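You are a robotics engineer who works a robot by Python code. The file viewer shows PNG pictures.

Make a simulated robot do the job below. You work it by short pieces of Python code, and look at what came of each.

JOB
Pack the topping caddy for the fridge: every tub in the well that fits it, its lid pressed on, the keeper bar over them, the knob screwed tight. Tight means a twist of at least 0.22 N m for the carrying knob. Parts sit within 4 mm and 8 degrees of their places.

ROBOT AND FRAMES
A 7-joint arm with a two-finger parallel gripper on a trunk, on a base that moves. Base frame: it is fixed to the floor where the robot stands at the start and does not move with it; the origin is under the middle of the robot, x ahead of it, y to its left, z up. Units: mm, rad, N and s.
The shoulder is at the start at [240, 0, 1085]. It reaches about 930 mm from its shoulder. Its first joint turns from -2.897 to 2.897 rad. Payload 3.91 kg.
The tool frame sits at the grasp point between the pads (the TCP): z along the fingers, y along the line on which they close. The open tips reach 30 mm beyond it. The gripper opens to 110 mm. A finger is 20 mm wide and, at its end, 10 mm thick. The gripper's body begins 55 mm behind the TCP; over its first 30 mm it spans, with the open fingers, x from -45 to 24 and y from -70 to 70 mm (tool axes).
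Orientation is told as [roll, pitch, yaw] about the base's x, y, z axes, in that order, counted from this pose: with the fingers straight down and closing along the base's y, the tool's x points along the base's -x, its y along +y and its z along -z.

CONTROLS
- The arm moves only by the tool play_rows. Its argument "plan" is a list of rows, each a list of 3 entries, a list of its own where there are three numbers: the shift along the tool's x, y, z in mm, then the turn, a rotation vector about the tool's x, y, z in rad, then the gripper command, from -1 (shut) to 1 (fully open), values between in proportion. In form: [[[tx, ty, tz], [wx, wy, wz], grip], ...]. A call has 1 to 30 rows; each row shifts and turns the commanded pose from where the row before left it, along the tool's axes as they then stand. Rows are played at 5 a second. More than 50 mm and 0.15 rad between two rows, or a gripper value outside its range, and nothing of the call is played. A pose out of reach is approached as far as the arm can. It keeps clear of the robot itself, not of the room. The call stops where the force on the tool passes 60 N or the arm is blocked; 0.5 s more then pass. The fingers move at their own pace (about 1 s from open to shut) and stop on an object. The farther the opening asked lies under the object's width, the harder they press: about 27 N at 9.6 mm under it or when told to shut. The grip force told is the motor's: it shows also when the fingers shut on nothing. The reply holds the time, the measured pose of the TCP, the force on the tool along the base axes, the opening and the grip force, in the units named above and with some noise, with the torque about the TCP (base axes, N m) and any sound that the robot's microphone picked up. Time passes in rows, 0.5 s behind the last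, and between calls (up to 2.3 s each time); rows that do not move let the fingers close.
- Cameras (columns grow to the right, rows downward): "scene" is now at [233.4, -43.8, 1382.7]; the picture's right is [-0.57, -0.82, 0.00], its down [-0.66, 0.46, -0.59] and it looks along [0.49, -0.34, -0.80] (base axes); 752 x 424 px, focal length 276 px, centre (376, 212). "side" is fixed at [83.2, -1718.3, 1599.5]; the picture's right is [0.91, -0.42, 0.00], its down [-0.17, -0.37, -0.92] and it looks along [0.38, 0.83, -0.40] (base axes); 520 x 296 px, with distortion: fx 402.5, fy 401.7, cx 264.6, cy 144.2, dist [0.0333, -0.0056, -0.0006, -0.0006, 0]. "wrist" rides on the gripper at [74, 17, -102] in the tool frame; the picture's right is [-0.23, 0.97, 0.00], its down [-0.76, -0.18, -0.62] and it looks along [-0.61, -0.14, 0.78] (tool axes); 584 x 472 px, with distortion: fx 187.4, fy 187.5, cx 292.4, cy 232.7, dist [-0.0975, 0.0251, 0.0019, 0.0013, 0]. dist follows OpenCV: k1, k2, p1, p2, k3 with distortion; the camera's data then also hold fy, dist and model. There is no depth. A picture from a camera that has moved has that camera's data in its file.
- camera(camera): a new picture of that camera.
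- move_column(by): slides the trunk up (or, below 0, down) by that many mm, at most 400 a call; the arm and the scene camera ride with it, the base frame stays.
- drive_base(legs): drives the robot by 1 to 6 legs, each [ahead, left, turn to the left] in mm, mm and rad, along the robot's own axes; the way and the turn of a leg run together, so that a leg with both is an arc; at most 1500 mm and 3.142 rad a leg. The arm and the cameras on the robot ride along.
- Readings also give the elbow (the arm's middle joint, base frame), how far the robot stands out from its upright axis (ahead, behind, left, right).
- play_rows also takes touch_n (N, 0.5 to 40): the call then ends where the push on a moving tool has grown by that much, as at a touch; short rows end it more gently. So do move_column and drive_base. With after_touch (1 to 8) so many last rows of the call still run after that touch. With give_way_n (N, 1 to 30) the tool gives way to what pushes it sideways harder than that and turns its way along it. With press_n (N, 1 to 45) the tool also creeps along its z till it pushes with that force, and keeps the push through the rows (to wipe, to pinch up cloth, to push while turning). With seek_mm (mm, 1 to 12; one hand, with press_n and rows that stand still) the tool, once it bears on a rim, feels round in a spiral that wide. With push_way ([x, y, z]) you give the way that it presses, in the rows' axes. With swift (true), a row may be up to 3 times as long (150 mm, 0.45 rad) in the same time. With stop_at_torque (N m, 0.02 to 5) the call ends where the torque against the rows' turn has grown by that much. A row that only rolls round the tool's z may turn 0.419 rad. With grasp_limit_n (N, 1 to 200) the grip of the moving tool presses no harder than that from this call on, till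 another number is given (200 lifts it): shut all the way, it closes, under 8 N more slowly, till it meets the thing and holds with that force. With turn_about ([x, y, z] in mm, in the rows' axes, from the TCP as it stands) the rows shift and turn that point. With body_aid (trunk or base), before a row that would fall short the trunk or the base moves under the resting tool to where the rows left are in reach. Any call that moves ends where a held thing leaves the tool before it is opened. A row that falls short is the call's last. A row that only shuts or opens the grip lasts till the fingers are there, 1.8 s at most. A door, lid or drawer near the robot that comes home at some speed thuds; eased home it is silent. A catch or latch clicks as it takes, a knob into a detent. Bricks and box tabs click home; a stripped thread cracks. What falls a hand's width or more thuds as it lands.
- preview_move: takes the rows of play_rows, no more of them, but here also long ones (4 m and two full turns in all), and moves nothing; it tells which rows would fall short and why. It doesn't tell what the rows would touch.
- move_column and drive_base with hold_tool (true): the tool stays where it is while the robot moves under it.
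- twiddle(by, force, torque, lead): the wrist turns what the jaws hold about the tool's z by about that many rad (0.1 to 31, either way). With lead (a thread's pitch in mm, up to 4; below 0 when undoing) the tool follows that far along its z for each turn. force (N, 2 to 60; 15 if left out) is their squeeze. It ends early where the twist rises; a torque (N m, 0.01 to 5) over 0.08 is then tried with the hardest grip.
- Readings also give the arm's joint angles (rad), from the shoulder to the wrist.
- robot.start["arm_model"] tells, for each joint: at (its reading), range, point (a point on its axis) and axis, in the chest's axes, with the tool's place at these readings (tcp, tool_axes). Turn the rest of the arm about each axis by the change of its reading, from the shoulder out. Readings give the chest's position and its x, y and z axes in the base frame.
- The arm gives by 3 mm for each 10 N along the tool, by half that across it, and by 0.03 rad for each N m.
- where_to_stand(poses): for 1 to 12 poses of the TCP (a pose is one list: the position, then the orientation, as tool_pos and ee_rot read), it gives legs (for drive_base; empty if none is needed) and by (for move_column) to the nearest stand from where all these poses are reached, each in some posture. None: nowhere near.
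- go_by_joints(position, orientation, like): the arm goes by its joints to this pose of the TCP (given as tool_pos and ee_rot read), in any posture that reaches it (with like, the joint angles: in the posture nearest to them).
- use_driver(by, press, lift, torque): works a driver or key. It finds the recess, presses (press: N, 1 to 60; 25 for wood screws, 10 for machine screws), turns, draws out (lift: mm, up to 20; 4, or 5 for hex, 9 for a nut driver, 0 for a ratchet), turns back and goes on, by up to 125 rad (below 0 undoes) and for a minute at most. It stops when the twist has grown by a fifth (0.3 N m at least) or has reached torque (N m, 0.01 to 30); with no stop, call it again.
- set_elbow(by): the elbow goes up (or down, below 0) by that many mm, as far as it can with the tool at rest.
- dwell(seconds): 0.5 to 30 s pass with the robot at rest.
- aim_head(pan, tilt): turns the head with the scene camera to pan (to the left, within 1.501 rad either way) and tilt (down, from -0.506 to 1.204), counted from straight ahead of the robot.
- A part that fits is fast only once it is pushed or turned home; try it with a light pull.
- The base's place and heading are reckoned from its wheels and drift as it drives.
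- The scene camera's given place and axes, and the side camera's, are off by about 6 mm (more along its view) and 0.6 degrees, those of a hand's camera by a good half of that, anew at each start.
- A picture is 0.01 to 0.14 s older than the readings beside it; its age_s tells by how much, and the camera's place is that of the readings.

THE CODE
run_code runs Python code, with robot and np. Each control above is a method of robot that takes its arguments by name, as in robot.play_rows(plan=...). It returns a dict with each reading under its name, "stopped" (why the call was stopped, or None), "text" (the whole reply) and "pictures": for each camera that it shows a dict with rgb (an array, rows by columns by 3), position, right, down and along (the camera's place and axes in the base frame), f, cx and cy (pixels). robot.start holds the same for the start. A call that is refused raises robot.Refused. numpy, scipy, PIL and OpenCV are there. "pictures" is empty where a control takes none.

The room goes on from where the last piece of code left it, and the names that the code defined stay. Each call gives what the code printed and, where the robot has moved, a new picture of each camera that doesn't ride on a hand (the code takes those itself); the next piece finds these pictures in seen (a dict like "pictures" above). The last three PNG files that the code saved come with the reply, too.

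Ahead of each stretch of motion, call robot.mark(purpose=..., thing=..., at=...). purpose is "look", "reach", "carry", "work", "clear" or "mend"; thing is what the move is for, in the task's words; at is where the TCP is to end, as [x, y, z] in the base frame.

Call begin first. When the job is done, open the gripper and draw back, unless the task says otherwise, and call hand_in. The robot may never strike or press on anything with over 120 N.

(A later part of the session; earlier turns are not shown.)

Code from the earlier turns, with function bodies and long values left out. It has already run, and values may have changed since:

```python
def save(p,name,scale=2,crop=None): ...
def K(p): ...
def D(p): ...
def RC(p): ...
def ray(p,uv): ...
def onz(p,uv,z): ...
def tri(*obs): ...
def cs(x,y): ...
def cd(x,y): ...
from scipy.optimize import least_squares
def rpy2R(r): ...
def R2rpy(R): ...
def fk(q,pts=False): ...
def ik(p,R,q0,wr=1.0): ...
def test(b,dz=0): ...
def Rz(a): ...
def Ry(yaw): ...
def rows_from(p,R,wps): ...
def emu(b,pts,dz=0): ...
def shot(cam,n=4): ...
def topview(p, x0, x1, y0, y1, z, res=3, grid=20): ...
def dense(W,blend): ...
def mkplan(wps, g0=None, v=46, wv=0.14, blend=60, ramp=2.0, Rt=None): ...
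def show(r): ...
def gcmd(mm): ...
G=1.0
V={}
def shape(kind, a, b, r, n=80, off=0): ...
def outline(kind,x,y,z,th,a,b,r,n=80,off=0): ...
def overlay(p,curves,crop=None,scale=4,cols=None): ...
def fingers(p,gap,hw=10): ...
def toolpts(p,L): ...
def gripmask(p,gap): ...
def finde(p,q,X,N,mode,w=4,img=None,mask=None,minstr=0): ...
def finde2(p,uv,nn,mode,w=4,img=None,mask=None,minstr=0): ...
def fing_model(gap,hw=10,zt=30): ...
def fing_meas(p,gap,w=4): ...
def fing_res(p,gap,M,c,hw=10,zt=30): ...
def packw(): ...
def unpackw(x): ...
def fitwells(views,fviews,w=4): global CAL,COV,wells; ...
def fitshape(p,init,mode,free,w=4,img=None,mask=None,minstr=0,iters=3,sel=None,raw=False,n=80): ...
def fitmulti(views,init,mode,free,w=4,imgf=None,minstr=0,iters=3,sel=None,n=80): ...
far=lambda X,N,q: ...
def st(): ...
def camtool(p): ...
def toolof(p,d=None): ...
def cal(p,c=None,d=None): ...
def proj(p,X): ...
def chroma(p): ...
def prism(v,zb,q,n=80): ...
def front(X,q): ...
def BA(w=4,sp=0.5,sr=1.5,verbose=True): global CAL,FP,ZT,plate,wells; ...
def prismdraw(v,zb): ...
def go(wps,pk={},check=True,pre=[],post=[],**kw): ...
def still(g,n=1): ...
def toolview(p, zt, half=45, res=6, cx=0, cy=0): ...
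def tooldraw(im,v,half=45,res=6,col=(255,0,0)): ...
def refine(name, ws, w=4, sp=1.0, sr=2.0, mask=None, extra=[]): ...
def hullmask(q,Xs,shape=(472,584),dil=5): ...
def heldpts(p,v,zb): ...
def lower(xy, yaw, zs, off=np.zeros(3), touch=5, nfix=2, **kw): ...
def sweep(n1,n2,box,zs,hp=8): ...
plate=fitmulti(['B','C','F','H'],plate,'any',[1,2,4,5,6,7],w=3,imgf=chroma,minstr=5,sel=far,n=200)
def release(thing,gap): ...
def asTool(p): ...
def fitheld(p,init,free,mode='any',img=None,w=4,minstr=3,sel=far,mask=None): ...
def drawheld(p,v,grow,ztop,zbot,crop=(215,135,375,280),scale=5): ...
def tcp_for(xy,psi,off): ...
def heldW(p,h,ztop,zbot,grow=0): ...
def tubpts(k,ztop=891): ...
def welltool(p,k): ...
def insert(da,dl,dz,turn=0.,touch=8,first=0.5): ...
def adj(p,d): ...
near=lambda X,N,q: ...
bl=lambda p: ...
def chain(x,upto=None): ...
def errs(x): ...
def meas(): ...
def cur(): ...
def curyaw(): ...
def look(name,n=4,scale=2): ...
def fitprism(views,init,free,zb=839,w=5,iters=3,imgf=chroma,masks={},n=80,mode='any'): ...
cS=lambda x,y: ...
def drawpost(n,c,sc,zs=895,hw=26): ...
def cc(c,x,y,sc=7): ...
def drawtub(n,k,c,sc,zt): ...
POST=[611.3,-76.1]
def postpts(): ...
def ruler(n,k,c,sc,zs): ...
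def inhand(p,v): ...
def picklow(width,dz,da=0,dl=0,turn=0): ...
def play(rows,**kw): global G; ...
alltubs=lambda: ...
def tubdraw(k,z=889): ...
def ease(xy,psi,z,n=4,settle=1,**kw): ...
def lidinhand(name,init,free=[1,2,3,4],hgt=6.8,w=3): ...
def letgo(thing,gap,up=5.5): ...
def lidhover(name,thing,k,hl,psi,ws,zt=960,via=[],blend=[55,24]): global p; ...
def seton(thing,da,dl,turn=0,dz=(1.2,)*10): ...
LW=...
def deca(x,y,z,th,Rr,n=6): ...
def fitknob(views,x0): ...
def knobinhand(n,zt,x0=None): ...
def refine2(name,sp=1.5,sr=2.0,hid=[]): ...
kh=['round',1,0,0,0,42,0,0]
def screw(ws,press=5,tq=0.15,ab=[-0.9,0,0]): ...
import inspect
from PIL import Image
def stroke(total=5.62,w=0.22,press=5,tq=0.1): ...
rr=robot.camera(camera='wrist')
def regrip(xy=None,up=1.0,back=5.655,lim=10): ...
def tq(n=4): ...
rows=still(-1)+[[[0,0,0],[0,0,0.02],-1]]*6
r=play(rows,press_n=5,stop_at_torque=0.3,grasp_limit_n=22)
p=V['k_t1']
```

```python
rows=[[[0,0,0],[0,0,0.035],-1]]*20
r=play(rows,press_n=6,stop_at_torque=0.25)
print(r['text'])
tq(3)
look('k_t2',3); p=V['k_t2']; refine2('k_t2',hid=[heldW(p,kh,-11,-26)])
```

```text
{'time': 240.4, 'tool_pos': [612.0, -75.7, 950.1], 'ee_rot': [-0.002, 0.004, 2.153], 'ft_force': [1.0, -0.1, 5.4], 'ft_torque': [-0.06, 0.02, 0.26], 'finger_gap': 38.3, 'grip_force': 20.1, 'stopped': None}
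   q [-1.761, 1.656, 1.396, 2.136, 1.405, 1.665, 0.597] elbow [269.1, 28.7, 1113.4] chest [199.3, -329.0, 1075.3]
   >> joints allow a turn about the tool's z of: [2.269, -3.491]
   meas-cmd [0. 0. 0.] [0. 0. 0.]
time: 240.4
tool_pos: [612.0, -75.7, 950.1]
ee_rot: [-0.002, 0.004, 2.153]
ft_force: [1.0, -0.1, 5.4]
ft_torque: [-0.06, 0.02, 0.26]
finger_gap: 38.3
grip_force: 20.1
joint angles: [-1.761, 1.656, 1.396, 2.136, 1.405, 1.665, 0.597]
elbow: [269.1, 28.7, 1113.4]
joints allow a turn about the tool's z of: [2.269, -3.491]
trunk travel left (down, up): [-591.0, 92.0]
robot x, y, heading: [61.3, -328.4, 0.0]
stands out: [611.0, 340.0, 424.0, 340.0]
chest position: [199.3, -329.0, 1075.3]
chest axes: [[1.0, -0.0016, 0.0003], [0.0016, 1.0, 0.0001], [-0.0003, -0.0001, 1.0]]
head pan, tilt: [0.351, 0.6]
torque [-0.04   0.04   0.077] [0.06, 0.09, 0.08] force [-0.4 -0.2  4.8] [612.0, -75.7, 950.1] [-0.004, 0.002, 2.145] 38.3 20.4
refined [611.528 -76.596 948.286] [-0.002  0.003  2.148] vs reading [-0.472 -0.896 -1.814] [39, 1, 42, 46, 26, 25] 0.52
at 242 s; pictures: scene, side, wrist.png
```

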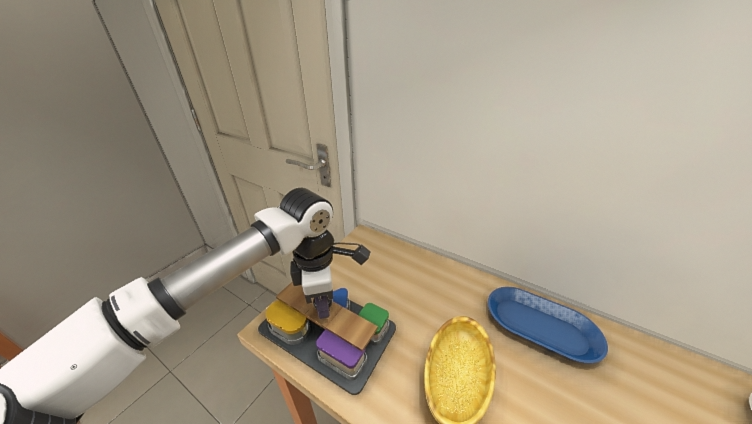

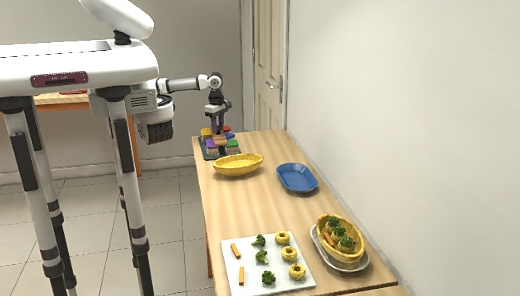

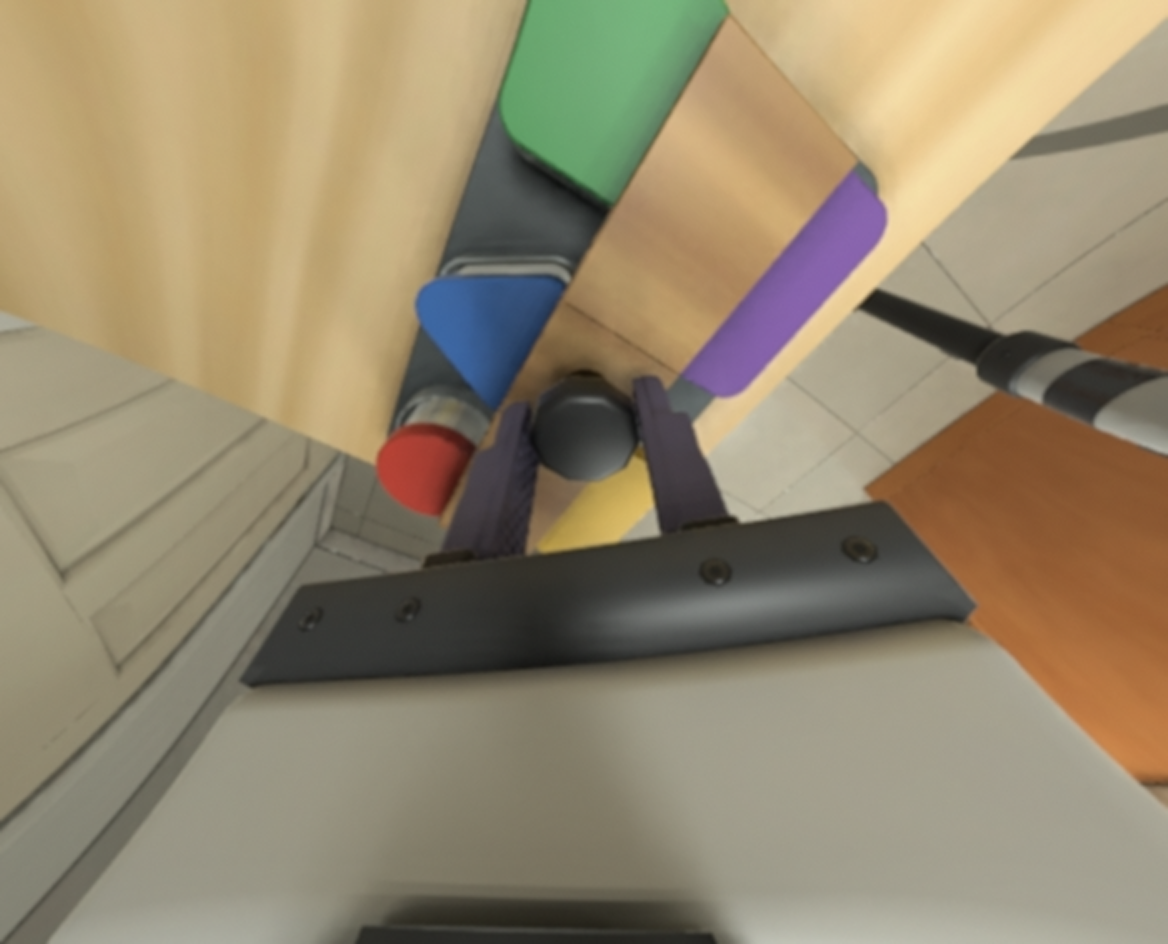

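```python
rows=[[[0,0,0],[0,0,0.035],-1]]*14
r=play(rows,press_n=7,stop_at_torque=0.26)
print(r['text'])
look('k_t3',3); p=V['k_t3']; refine2('k_t3',hid=[heldW(p,kh,-11,-26)])
```

```text
{'time': 247.1, 'tool_pos': [612.1, -75.7, 950.0], 'ee_rot': [-0.005, 0.002, 1.658], 'ft_force': [-0.5, -0.6, 6.5], 'ft_torque': [-0.01, 0.04, 0.26], 'finger_gap': 38.3, 'grip_force': 20.4, 'stopped': None}
   q [-1.754, 1.63, 1.384, 2.135, 1.417, 1.691, 1.087] elbow [267.5, 32.2, 1101.3] chest [199.2, -329.1, 1075.3]
   >> joints allow a turn about the tool's z of: [1.92, -4.014]
   meas-cmd [0. 0. 0.] [0. 0. 0.]
time: 247.1
tool_pos: [612.1, -75.7, 950.0]
ee_rot: [-0.005, 0.002, 1.658]
ft_force: [-0.5, -0.6, 6.5]
ft_torque: [-0.01, 0.04, 0.26]
finger_gap: 38.3
grip_force: 20.4
joint angles: [-1.754, 1.63, 1.384, 2.135, 1.417, 1.691, 1.087]
elbow: [267.5, 32.2, 1101.3]
joints allow a turn about the tool's z of: [1.92, -4.014]
trunk travel left (down, up): [-591.0, 92.0]
robot x, y, heading: [61.3, -328.4, 0.0]
stands out: [609.0, 340.0, 424.0, 340.0]
chest position: [199.2, -329.1, 1075.3]
chest axes: [[1.0, -0.0016, 0.0004], [0.0016, 1.0, 0.0002], [-0.0004, -0.0002, 1.0]]
head pan, tilt: [0.351, 0.6]
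refined [612.534 -76.51  948.043] [-0.004  0.002  1.659] vs reading [ 0.434 -0.81  -1.957] [42, 0, 0, 34, 34, 24] 0.52
at 247 s; pictures: scene, side, wrist.png
```

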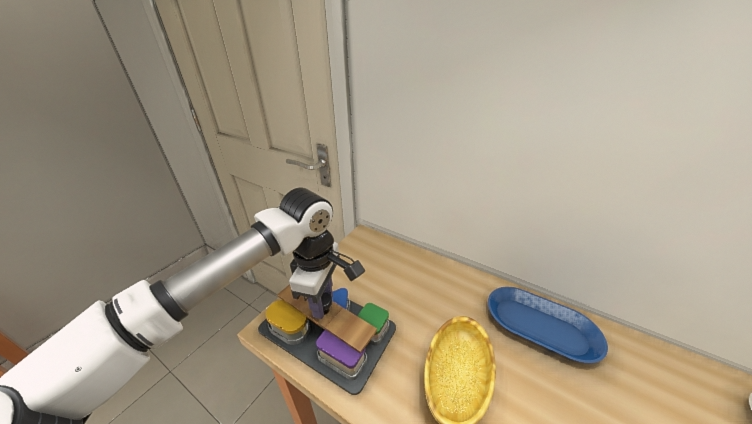

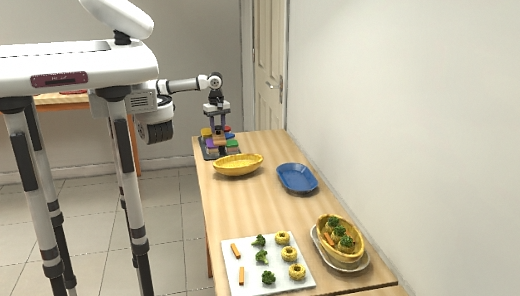

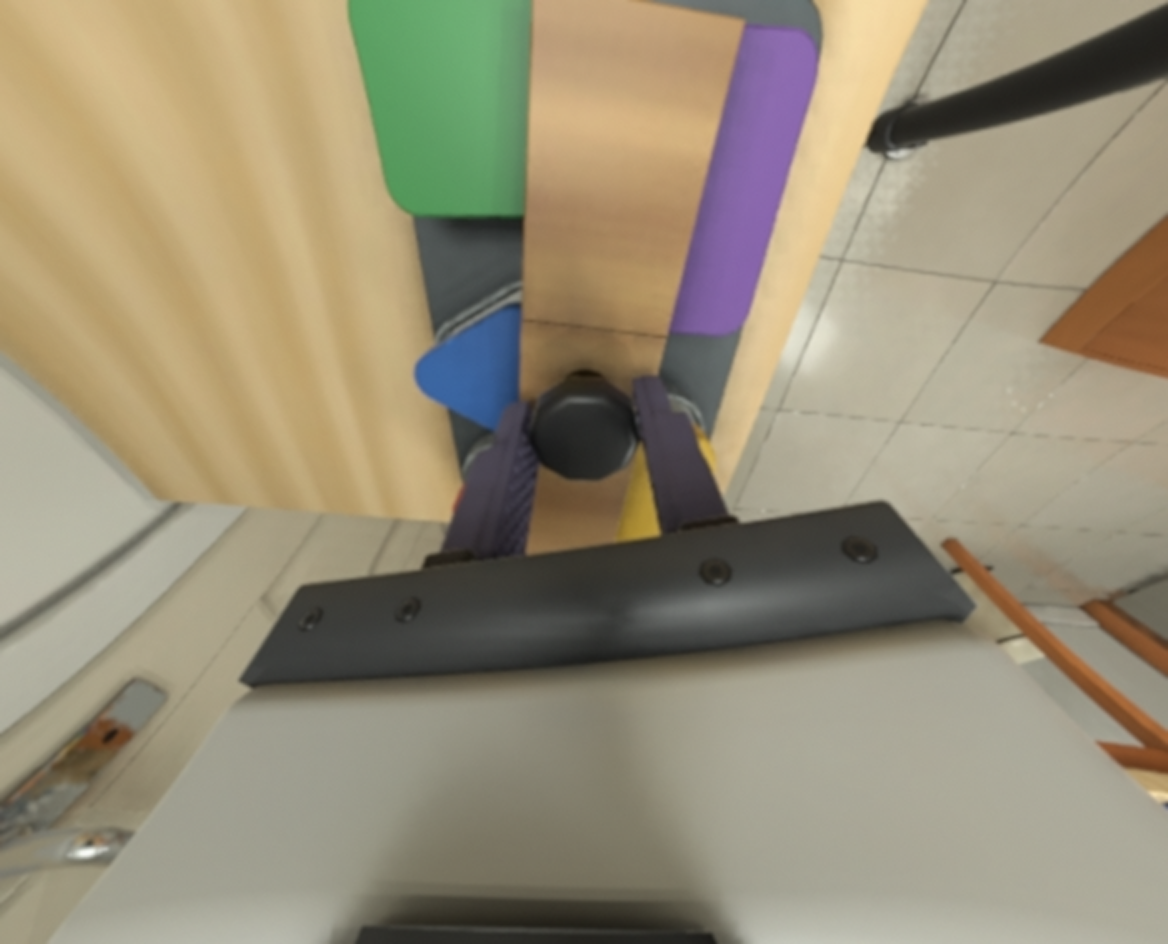

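```python
def fitbar(name,v0=None,show=None):
    p=V[name];q=cal(p);v=list(v0 or ['rect',*POST,903,1.397,229,56.5,0.5])
    mk=gripmask(p,p['gap'])|hullmask(q,[heldW(p,kh,-11,-26)])
    for it,w in enumerate((14,8,4,3)):
        X,N=outline(*v,n=240)
        m,nn,ok=finde(p,q,X,N,'any',w,chroma(p),mk,3);ok&=front(X,q)
        def f(a):
            vv=[v[0],a[0],a[1],v[3],a[2]]+v[5:];Xa,_=outline(*vv,n=240)
            r=np.sum((proj(q,Xa[ok])-m[ok])*nn[ok],1)/0.7
            return np.r_[np.sign(r)*np.sqrt(np.log1p(4*r*r))/2,(a[:2]-np.array(POST))/3]
        s=least_squares(f,np.array([v[1],v[2],v[4]]),x_scale=[1,1,0.01]);v[1],v[2],v[4]=s.x
    print(name,'bar',np.round(s.x[:2]-np.array(POST),2),'deg vs caddy',round(np.degrees(s.x[2]-1.397),2),ok.sum(),np.median(np.abs(s.fun)).round(2))
    return v
for n in ('k_s4','k_s5','k_t1','k_t2','k_t3'):
    best=fitbar(n,['rect',*POST,903,1.397-(0.06 if n in('k_t2','k_t3') else 0),229,56.5,0.5])
import cv2
def draw(name,vs,file):
    p=V[name];q=cal(p);im=cv2.resize(np.clip(p['rgb'],0,255).astype('uint8'),None,fx=2,fy=2,interpolation=cv2.INTER_CUBIC)
    for v in vs:
        X,_=outline(*v,n=240);X=X[front(X,q)]
        for u in proj(q,X): 
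            if np.all(np.abs(u)<2000): cv2.circle(im,(int(round(2*u[0]+.5)),int(round(2*u[1]+.5))),1,(255,0,255),-1)
    Image.fromarray(im).save(file)
draw('k_t3',[best,plate]+list(LW.values()),'ov.png')
p=shot('scene',4); save(p,'scene_c.png',5,(255,260,405,400))
```

```text
k_s4 bar [-0.13 -0.16] deg vs caddy 0.04 172 0.46
k_s5 bar [1.44 0.66] deg vs caddy 0.05 188 0.64
k_t1 bar [1.   0.77] deg vs caddy -0.19 186 0.58
k_t2 bar [ 0.41 -0.  ] deg vs caddy -2.08 122 0.21
k_t3 bar [1.19 0.23] deg vs caddy -4.76 73 0.27
at 247 s; pictures: ov.png, scene_c.png
```

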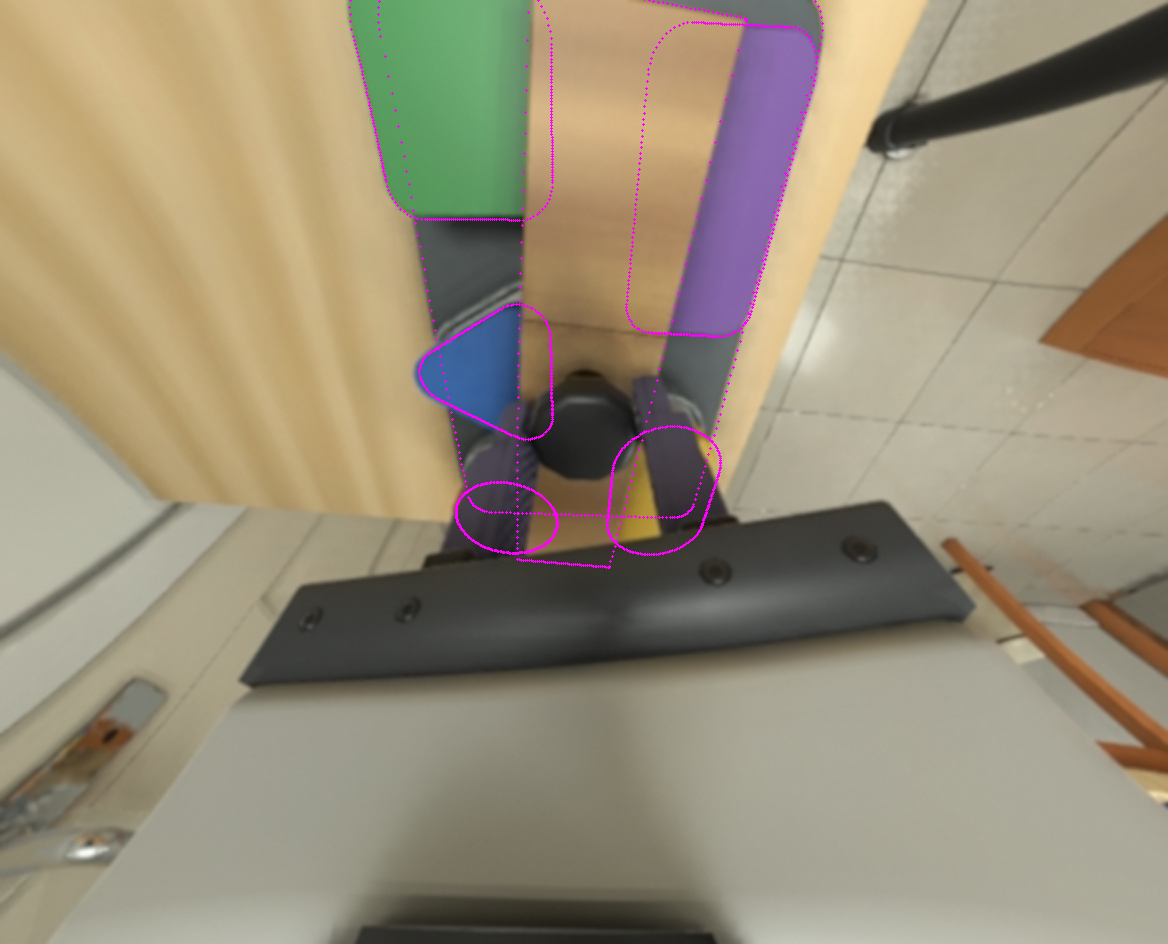

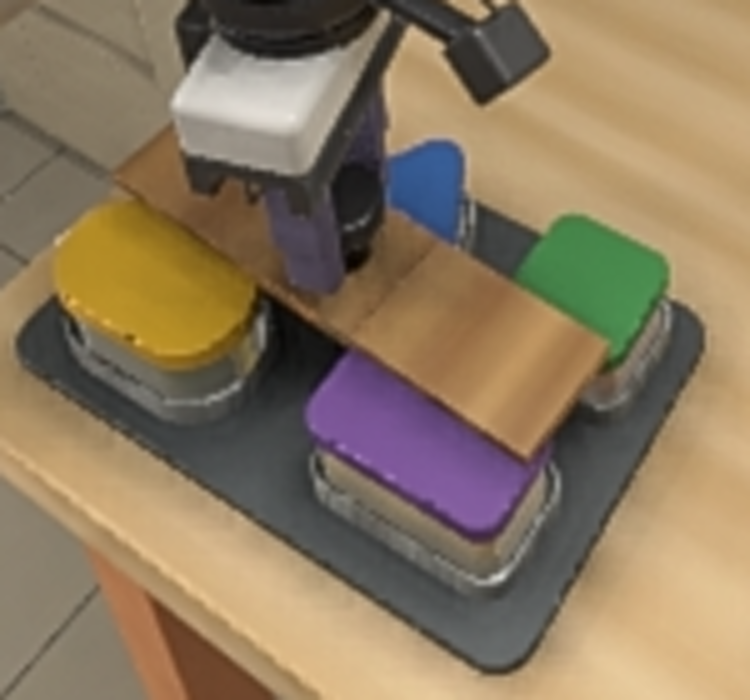

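```python
print(list(V.keys()))
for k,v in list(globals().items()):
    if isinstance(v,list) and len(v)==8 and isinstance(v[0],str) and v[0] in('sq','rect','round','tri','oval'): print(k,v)
for n in ['K1','K2','K3','K4','K5','N1','N3']:
    t,R=toolof(V[n]);print(n,t.round(1),round(R2rpy(R)[2],3),V[n]['gap'])
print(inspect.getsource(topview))
```

```text
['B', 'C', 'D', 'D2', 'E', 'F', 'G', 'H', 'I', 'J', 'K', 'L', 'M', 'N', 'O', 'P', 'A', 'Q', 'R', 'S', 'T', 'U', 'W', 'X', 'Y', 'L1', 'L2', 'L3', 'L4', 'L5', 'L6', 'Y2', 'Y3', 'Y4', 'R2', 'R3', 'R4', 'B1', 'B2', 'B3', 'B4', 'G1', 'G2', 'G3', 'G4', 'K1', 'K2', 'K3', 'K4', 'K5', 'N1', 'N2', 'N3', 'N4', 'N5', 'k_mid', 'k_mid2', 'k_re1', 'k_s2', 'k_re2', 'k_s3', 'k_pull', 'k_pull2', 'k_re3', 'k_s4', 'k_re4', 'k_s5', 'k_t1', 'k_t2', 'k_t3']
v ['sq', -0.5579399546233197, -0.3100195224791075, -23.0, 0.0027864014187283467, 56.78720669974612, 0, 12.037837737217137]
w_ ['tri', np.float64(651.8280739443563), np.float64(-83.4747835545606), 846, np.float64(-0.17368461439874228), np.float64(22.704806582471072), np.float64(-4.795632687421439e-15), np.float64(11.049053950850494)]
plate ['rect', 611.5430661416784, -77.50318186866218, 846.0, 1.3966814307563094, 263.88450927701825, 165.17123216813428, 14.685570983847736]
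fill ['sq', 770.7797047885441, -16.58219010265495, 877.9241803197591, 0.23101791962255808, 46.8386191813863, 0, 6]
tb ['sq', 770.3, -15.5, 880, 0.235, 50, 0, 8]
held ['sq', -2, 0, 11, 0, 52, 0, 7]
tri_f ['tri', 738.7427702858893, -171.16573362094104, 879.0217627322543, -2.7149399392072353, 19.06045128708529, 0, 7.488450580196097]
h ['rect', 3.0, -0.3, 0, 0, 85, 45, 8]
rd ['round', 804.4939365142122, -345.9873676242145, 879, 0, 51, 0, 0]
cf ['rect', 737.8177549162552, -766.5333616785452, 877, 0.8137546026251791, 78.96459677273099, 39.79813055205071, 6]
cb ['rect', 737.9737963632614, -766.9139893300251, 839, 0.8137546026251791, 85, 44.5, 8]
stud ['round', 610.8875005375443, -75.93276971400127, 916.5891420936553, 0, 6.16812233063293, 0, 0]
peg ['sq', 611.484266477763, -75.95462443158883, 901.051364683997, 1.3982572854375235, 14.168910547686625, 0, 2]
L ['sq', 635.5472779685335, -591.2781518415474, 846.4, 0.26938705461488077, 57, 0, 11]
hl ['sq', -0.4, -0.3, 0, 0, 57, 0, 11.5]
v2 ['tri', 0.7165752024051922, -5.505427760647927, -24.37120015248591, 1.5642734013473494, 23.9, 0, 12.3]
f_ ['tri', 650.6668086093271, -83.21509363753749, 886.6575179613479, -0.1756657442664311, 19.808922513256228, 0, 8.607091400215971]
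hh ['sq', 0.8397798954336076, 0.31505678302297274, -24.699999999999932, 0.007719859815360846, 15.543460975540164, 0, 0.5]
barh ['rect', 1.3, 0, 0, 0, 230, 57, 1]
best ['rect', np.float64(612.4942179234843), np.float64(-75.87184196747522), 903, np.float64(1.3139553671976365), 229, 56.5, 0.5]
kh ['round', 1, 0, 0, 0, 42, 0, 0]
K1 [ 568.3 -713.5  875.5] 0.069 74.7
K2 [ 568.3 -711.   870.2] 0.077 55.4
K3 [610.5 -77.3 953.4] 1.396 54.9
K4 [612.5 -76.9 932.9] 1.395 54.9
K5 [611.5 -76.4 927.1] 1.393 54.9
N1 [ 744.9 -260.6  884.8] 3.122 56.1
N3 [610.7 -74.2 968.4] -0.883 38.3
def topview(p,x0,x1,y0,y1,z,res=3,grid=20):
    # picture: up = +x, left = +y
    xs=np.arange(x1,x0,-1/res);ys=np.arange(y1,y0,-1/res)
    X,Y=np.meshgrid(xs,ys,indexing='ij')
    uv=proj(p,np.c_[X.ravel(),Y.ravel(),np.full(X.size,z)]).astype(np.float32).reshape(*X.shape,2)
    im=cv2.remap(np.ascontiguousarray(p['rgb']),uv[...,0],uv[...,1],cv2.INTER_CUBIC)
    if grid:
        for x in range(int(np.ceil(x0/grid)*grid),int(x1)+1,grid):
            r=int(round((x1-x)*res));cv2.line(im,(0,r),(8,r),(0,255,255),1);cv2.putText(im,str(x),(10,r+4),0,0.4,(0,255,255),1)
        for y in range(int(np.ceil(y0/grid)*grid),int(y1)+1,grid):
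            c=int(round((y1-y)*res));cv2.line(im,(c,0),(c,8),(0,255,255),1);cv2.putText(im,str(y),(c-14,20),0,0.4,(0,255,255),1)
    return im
at 247 s; pictures: none, as the robot has not moved
```

```python
b=tq(4)
robot.mark(purpose='work',thing='carrying knob',at=[612,-76,950])
rows=[[[0,0,0],[0,0,w_],-1] for w_ in (0.06,0.1,0.1,0.1,0.1,0.08,0.06)]
r=play(rows,press_n=8,stop_at_torque=float(round(0.37-max(b,0),2)))
print(r['text'])
look('k_t4',3); p=V['k_t4']; refine2('k_t4',hid=[heldW(p,kh,-11,-26)])
best=fitbar('k_t4',['rect',*POST,903,1.397-0.1,229,56.5,0.5])
draw('k_t4',[best,plate]+list(LW.values()),'ov.png')
```

```text
torque [-0.02   0.062  0.11 ] [0.15, 0.09, 0.13, 0.07] force [0.  0.4 7.3] [612.1, -75.7, 950.0] [-0.003, 0.004, 1.651] 38.3 20.8
{'time': 250.3, 'tool_pos': [612.1, -75.7, 950.0], 'ee_rot': [-0.003, 0.002, 1.52], 'ft_force': [1.2, 0.6, -0.2], 'ft_torque': [0.0, 0.02, -0.16], 'finger_gap': 38.3, 'grip_force': 20.4, 'stopped': 'stopped in row 3: the torque grew by the amount asked; the commanded pose is now the measured one'}
   q [-1.754, 1.625, 1.379, 2.135, 1.421, 1.698, 1.223] elbow [269.7, 28.6, 1101.8] chest [199.5, -328.9, 1075.1]
   >> joints allow a turn about the tool's z of: [1.745, -3.84]
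   >> stopped in row 3: the torque grew by the amount asked; the commanded pose is now the measured one
   meas-cmd [0. 0. 0.] [0. 0. 0.]
time: 250.3
tool_pos: [612.1, -75.7, 950.0]
ee_rot: [-0.003, 0.002, 1.52]
ft_force: [1.2, 0.6, -0.2]
ft_torque: [0.0, 0.02, -0.16]
finger_gap: 38.3
grip_force: 20.4
joint angles: [-1.754, 1.625, 1.379, 2.135, 1.421, 1.698, 1.223]
elbow: [269.7, 28.6, 1101.8]
joints allow a turn about the tool's z of: [1.745, -3.84]
trunk travel left (down, up): [-591.0, 92.0]
robot x, y, heading: [61.3, -328.4, 0.0]
stands out: [608.0, 340.0, 425.0, 340.0]
chest position: [199.5, -328.9, 1075.1]
chest axes: [[1.0, -0.0016, 0.0], [0.0016, 1.0, 0.0], [0.0, 0.0, 1.0]]
head pan, tilt: [0.351, 0.6]
stopped in row 3: the torque grew by the amount asked; the commanded pose is now the measured one
refined [612.279 -76.634 947.241] [-0.003  0.     1.52 ] vs reading [ 0.179 -0.934 -2.759] [33, 2, 0, 29, 48, 18] 0.51
k_t4 bar [ 0.7  -0.18] deg vs caddy -4.5 41 0.28
at 250 s; pictures: scene, side, wrist.png, ov.png
```

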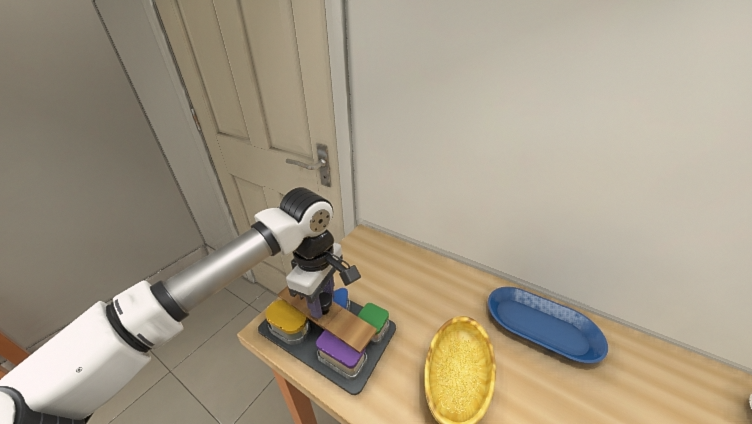

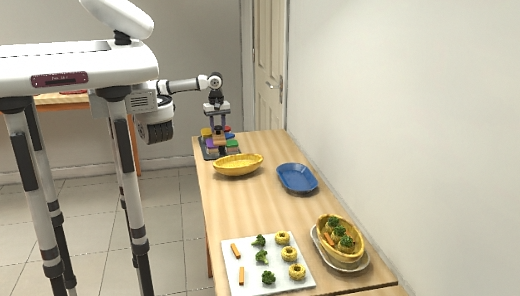

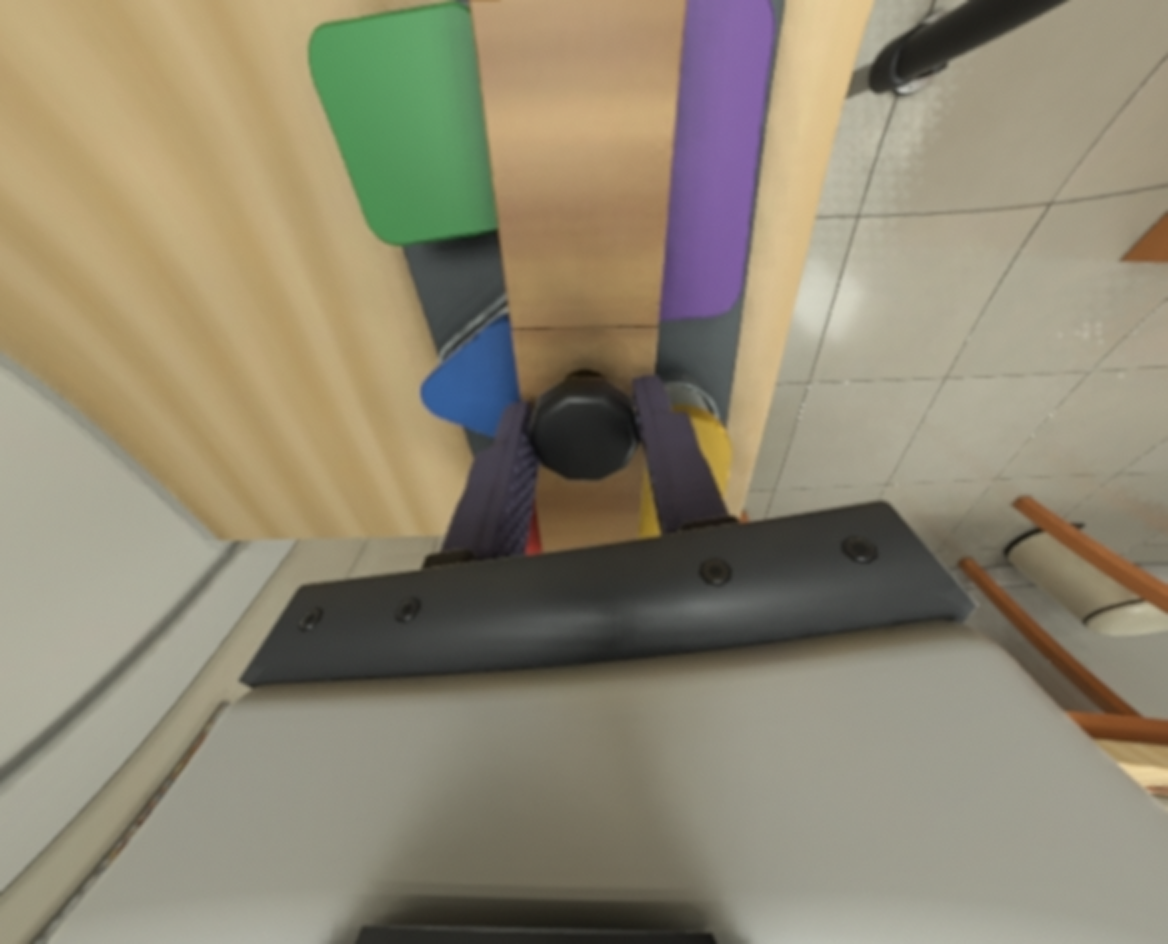

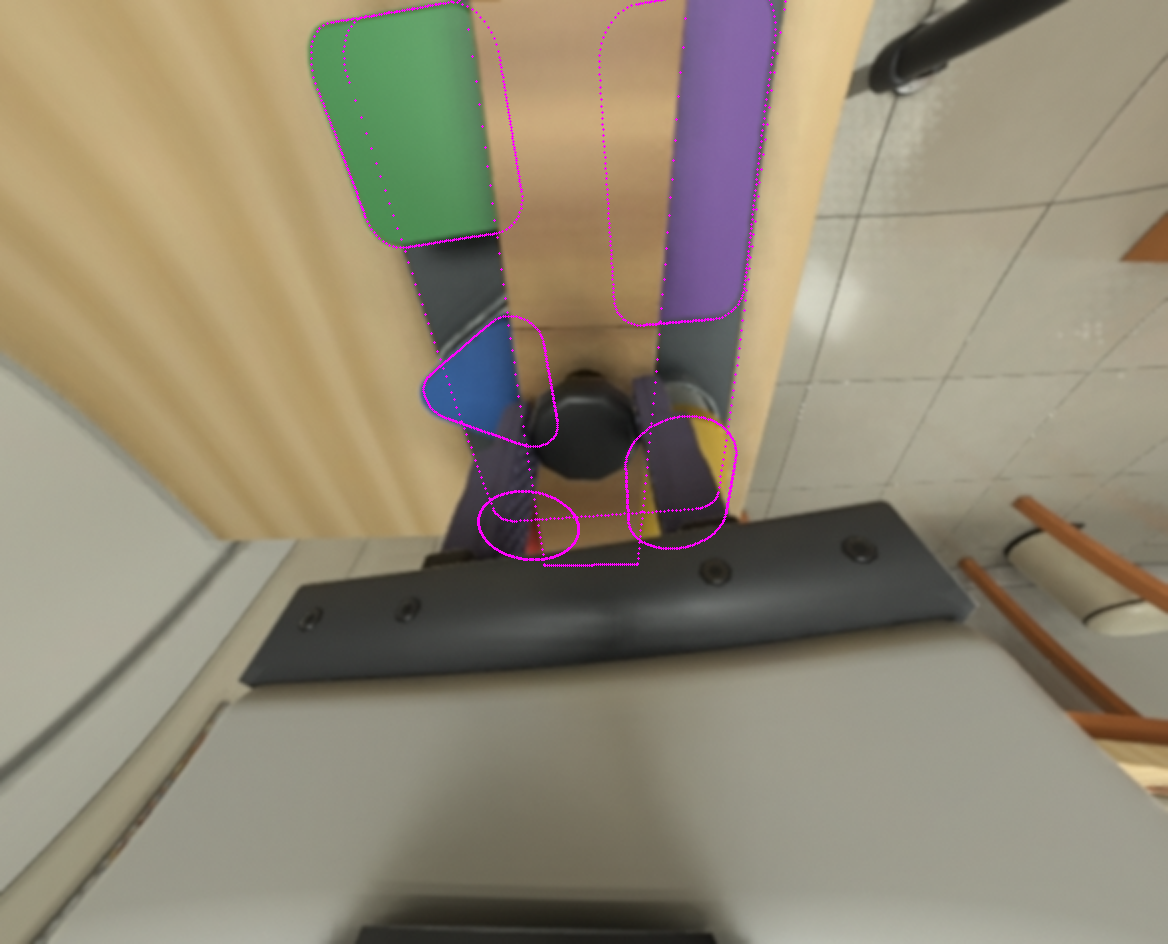

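```python
b=tq(3)
rows=[[[0,0,0],[0,0,0.035],-1]]*11
r=play(rows,press_n=8,stop_at_torque=float(round(0.42-b,2)))
print(r['text'])
tq(3)
look('k_t5',3); p=V['k_t5']; refine2('k_t5',hid=[heldW(p,kh,-11,-26)])
best=fitbar('k_t5',['rect',*POST,903,1.397-0.085,229,56.5,0.5])
draw('k_t5',[best,plate]+list(LW.values()),'ov.png')
```

```text
torque [-0.007 -0.    -0.063] [-0.07, -0.05, -0.07] force [ 0.8  0.5 -0.3] [612.1, -75.7, 950.0] [-0.004, 0.001, 1.525] 38.3 20.4
{'time': 255.1, 'tool_pos': [611.2, -75.6, 948.5], 'ee_rot': [-0.013, -0.001, 1.156], 'ft_force': [0.3, -1.5, 6.9], 'ft_torque': [-0.06, 0.03, 0.38], 'finger_gap': 38.3, 'grip_force': 20.0, 'stopped': None}
   q [-1.754, 1.604, 1.37, 2.135, 1.435, 1.71, 1.59] elbow [269.0, 31.5, 1092.8] chest [199.3, -329.0, 1075.3]
   >> joints allow a turn about the tool's z of: [1.396, -4.363]
   meas-cmd [0. 0. 0.] [0. 0. 0.]
time: 255.1
tool_pos: [611.2, -75.6, 948.5]
ee_rot: [-0.013, -0.001, 1.156]
ft_force: [0.3, -1.5, 6.9]
ft_torque: [-0.06, 0.03, 0.38]
finger_gap: 38.3
grip_force: 20.0
joint angles: [-1.754, 1.604, 1.37, 2.135, 1.435, 1.71, 1.59]
elbow: [269.0, 31.5, 1092.8]
joints allow a turn about the tool's z of: [1.396, -4.363]
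trunk travel left (down, up): [-591.0, 92.0]
robot x, y, heading: [61.3, -328.4, 0.0]
stands out: [612.0, 340.0, 424.0, 340.0]
chest position: [199.3, -329.0, 1075.3]
chest axes: [[1.0, -0.0016, 0.0003], [0.0016, 1.0, 0.0002], [-0.0003, -0.0002, 1.0]]
head pan, tilt: [0.351, 0.6]
torque [-0.043 -0.043  0.157] [0.21, 0.15, 0.11] force [ 0.5 -0.9  6.6] [611.2, -75.6, 948.5] [-0.011, -0.002, 1.145] 38.2 20.1
refined [611.834 -75.73  947.494] [-0.01  -0.002  1.15 ] vs reading [ 0.634 -0.13  -1.006] [30, 35, 7, 20, 46, 33] 0.38
k_t5 bar [0.4 0.1] deg vs caddy -6.35 90 0.15
at 257 s; pictures: scene, side, wrist.png, ov.png
```

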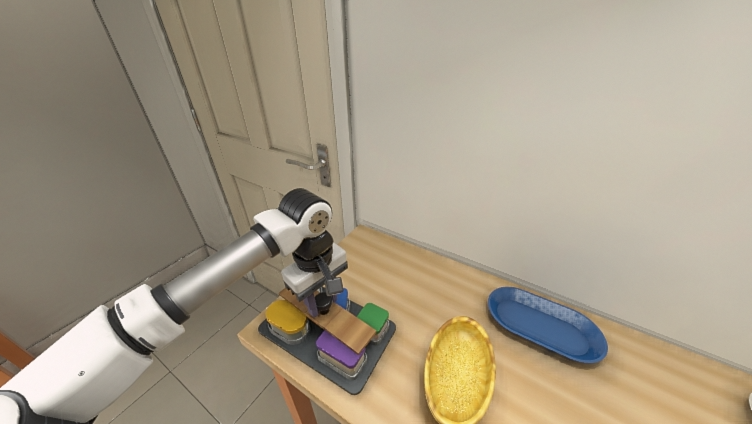

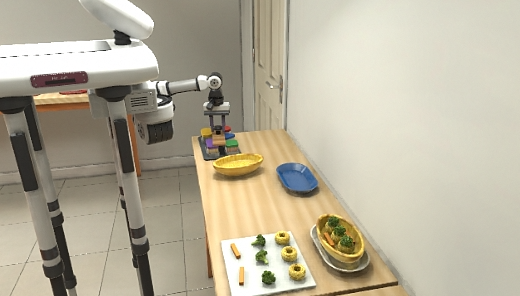

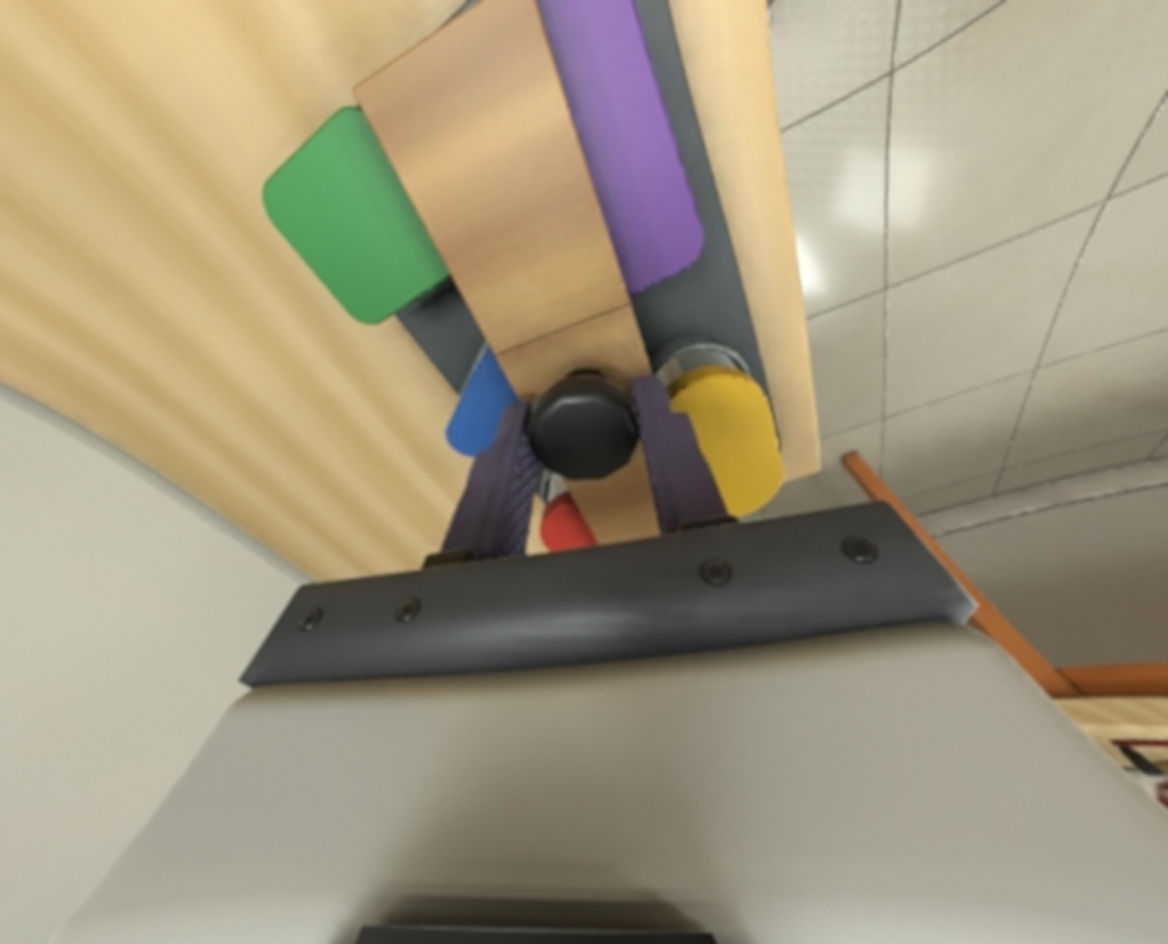

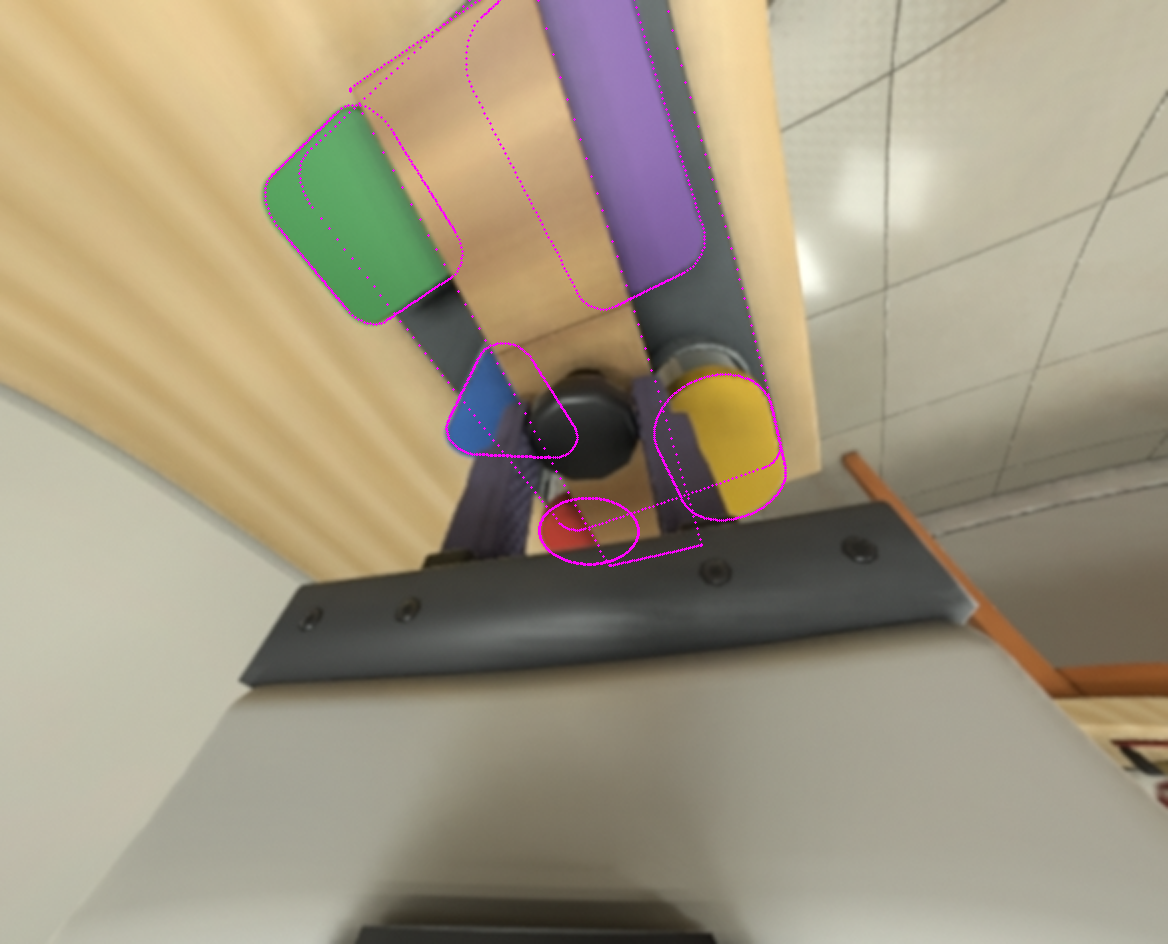

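```python
r=letgo('carrying knob',62,up=2.0)
P,R=meas();y0=curyaw();print(P,y0)
robot.mark(purpose='clear',thing='carrying knob',at=[585,-135,1070])
r=go([[P[0],P[1],1005,y0,gcmd(80)],[585,-135,1070,y0,1.0]])
look('fin',5)
p=shot('scene',5); save(p,'scene_c.png',5,(250,255,405,400))
```

```text
{'time': 257.5, 'tool_pos': [611.7, -76.2, 947.0], 'ee_rot': [-0.005, 0.006, 1.137], 'ft_force': [-0.6, 0.4, -0.1], 'ft_torque': [0.04, -0.03, 0.03], 'finger_gap': 62.2, 'grip_force': 0.1, 'stopped': None}
   q [-1.751, 1.602, 1.374, 2.131, 1.431, 1.716, 1.609] elbow [269.5, 33.6, 1093.9] chest [199.5, -328.9, 1075.2]
   >> joints allow a turn about the tool's z of: [1.396, -4.363]
   meas-cmd [ 0.5 -0.6 -3.5] [ -3.  10. -19.]
[611.7 -76.2 947. ] 1.1550486755956832
5 rows
{'time': 258.9, 'tool_pos': [583.9, -138.3, 1070.7], 'ee_rot': [0.011, 0.004, 1.136], 'ft_force': [0.5, -0.1, 0.4], 'ft_torque': [0.03, -0.01, 0.04], 'finger_gap': 110.1, 'grip_force': 0.1, 'stopped': None}
   q [-1.782, 1.887, 1.15, 2.182, 1.065, 1.721, 1.499] elbow [262.7, 8.3, 1207.2] chest [198.9, -330.1, 1083.5]
   >> joints allow a turn about the tool's z of: [1.571, -0.349]
   meas-cmd [-1.1 -3.3  0.7] [  1.  12. -19.]
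at 259 s; pictures: scene, side, wrist.png, scene_c.png
```

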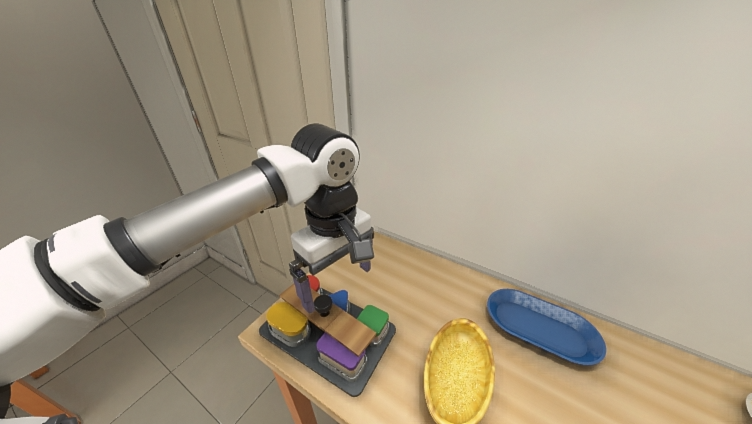

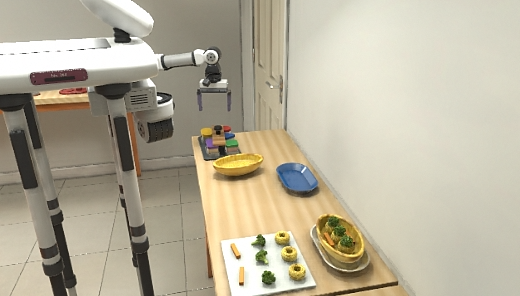

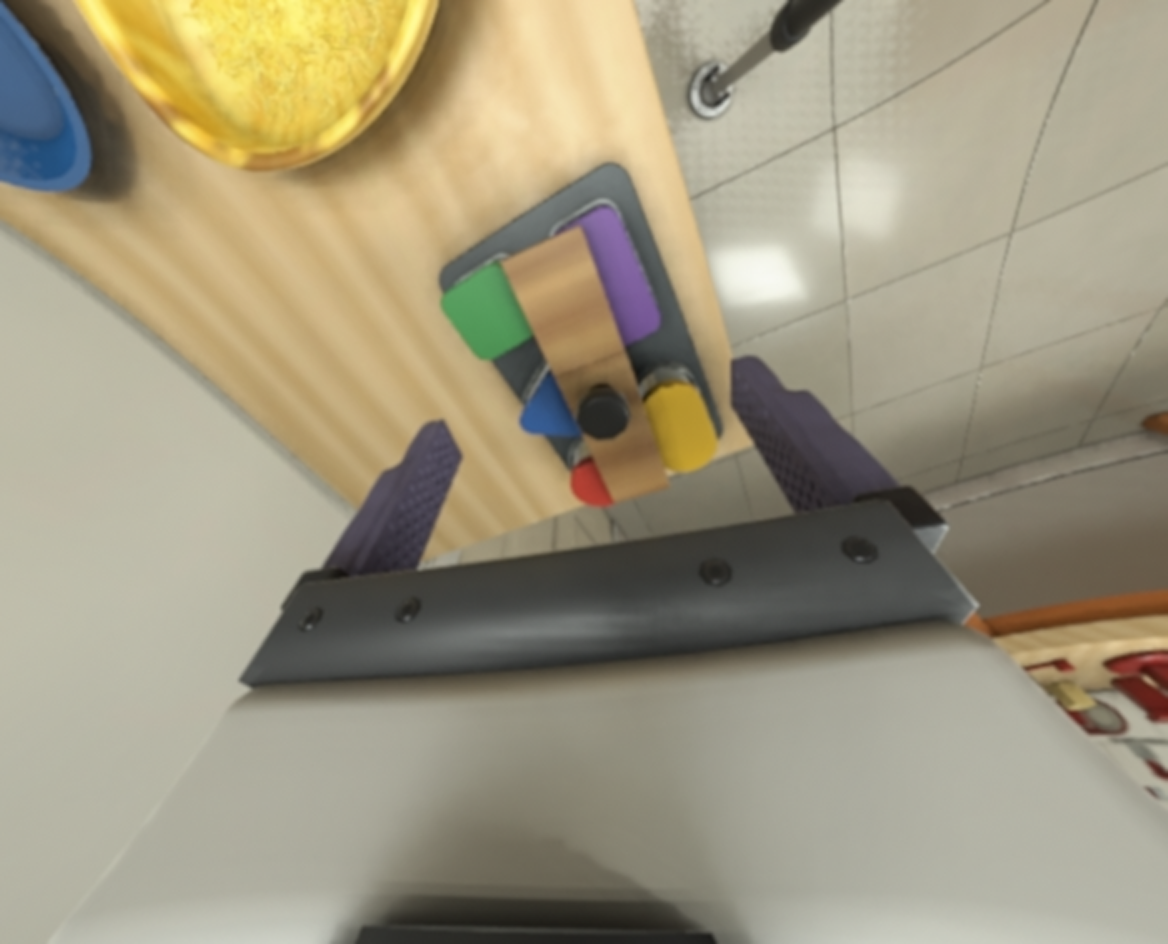

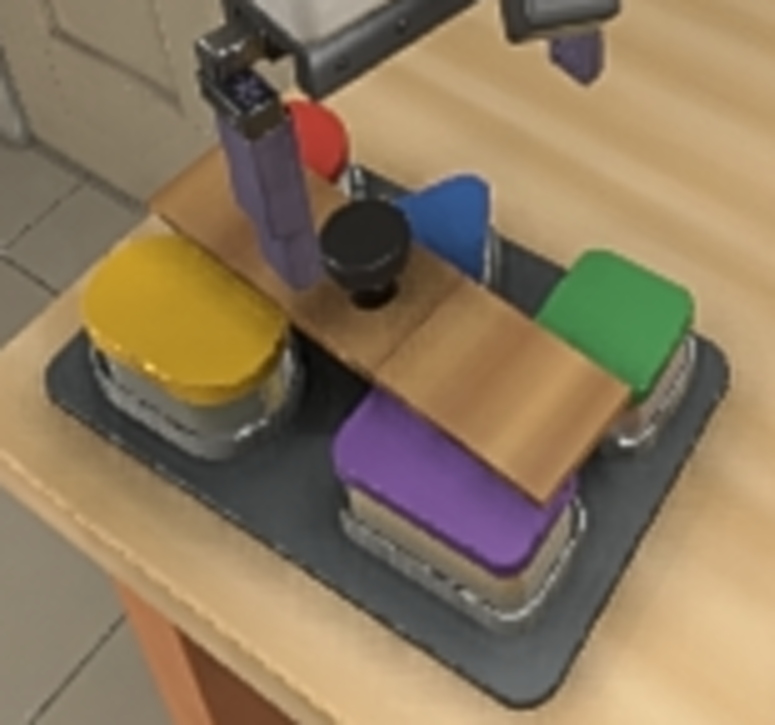

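```python
p=V['fin']; kn=[np.vstack(prismdraw(['round',*POST,938,0,42,0,0],922))]
refine2('fin',hid=kn)
best=fitbar('fin',['rect',*POST,903,1.397-0.11,229,56.5,0.5])
q=cal(p)
im=topview(dict(q,rgb=np.clip(p['rgb'],0,255).astype('uint8')),505,720,-225,75,897,res=3)
Image.fromarray(im).save('top.png')
draw('fin',[best,plate]+list(LW.values()),'ov.png')
Image.open('ov.png').crop((400,130,780,540)).resize((950,1025),Image.BICUBIC).save('ov.png')
c=np.array(best[1:3]);th=best[4];u=np.array([np.cos(th),np.sin(th)]);w=np.array([-u[1],u[0]])
for k,v in LW.items():
    X,_=outline(*v,n=400);a=(X[:,:2]-c)@u;b=(X[:,:2]-c)@w;m=np.abs(a)<114.5
    print(k,'overlap depth mm',round(float(28.25-np.abs(b[m]).min()),1))
```

```text
refined [ 583.85  -135.73  1070.543] [0.012 0.002 1.136] vs reading [-0.05   2.57  -0.157] [44, 44, 39, 37, 43, 97] 0.37
fin bar [ 0.93 -1.32] deg vs caddy -6.62 205 0.45
rect overlap depth mm 25.4
stad overlap depth mm 6.9
round overlap depth mm 25.3
tri overlap depth mm 15.5
sq overlap depth mm 6.0
at 259 s; pictures: top.png, ov.png
```

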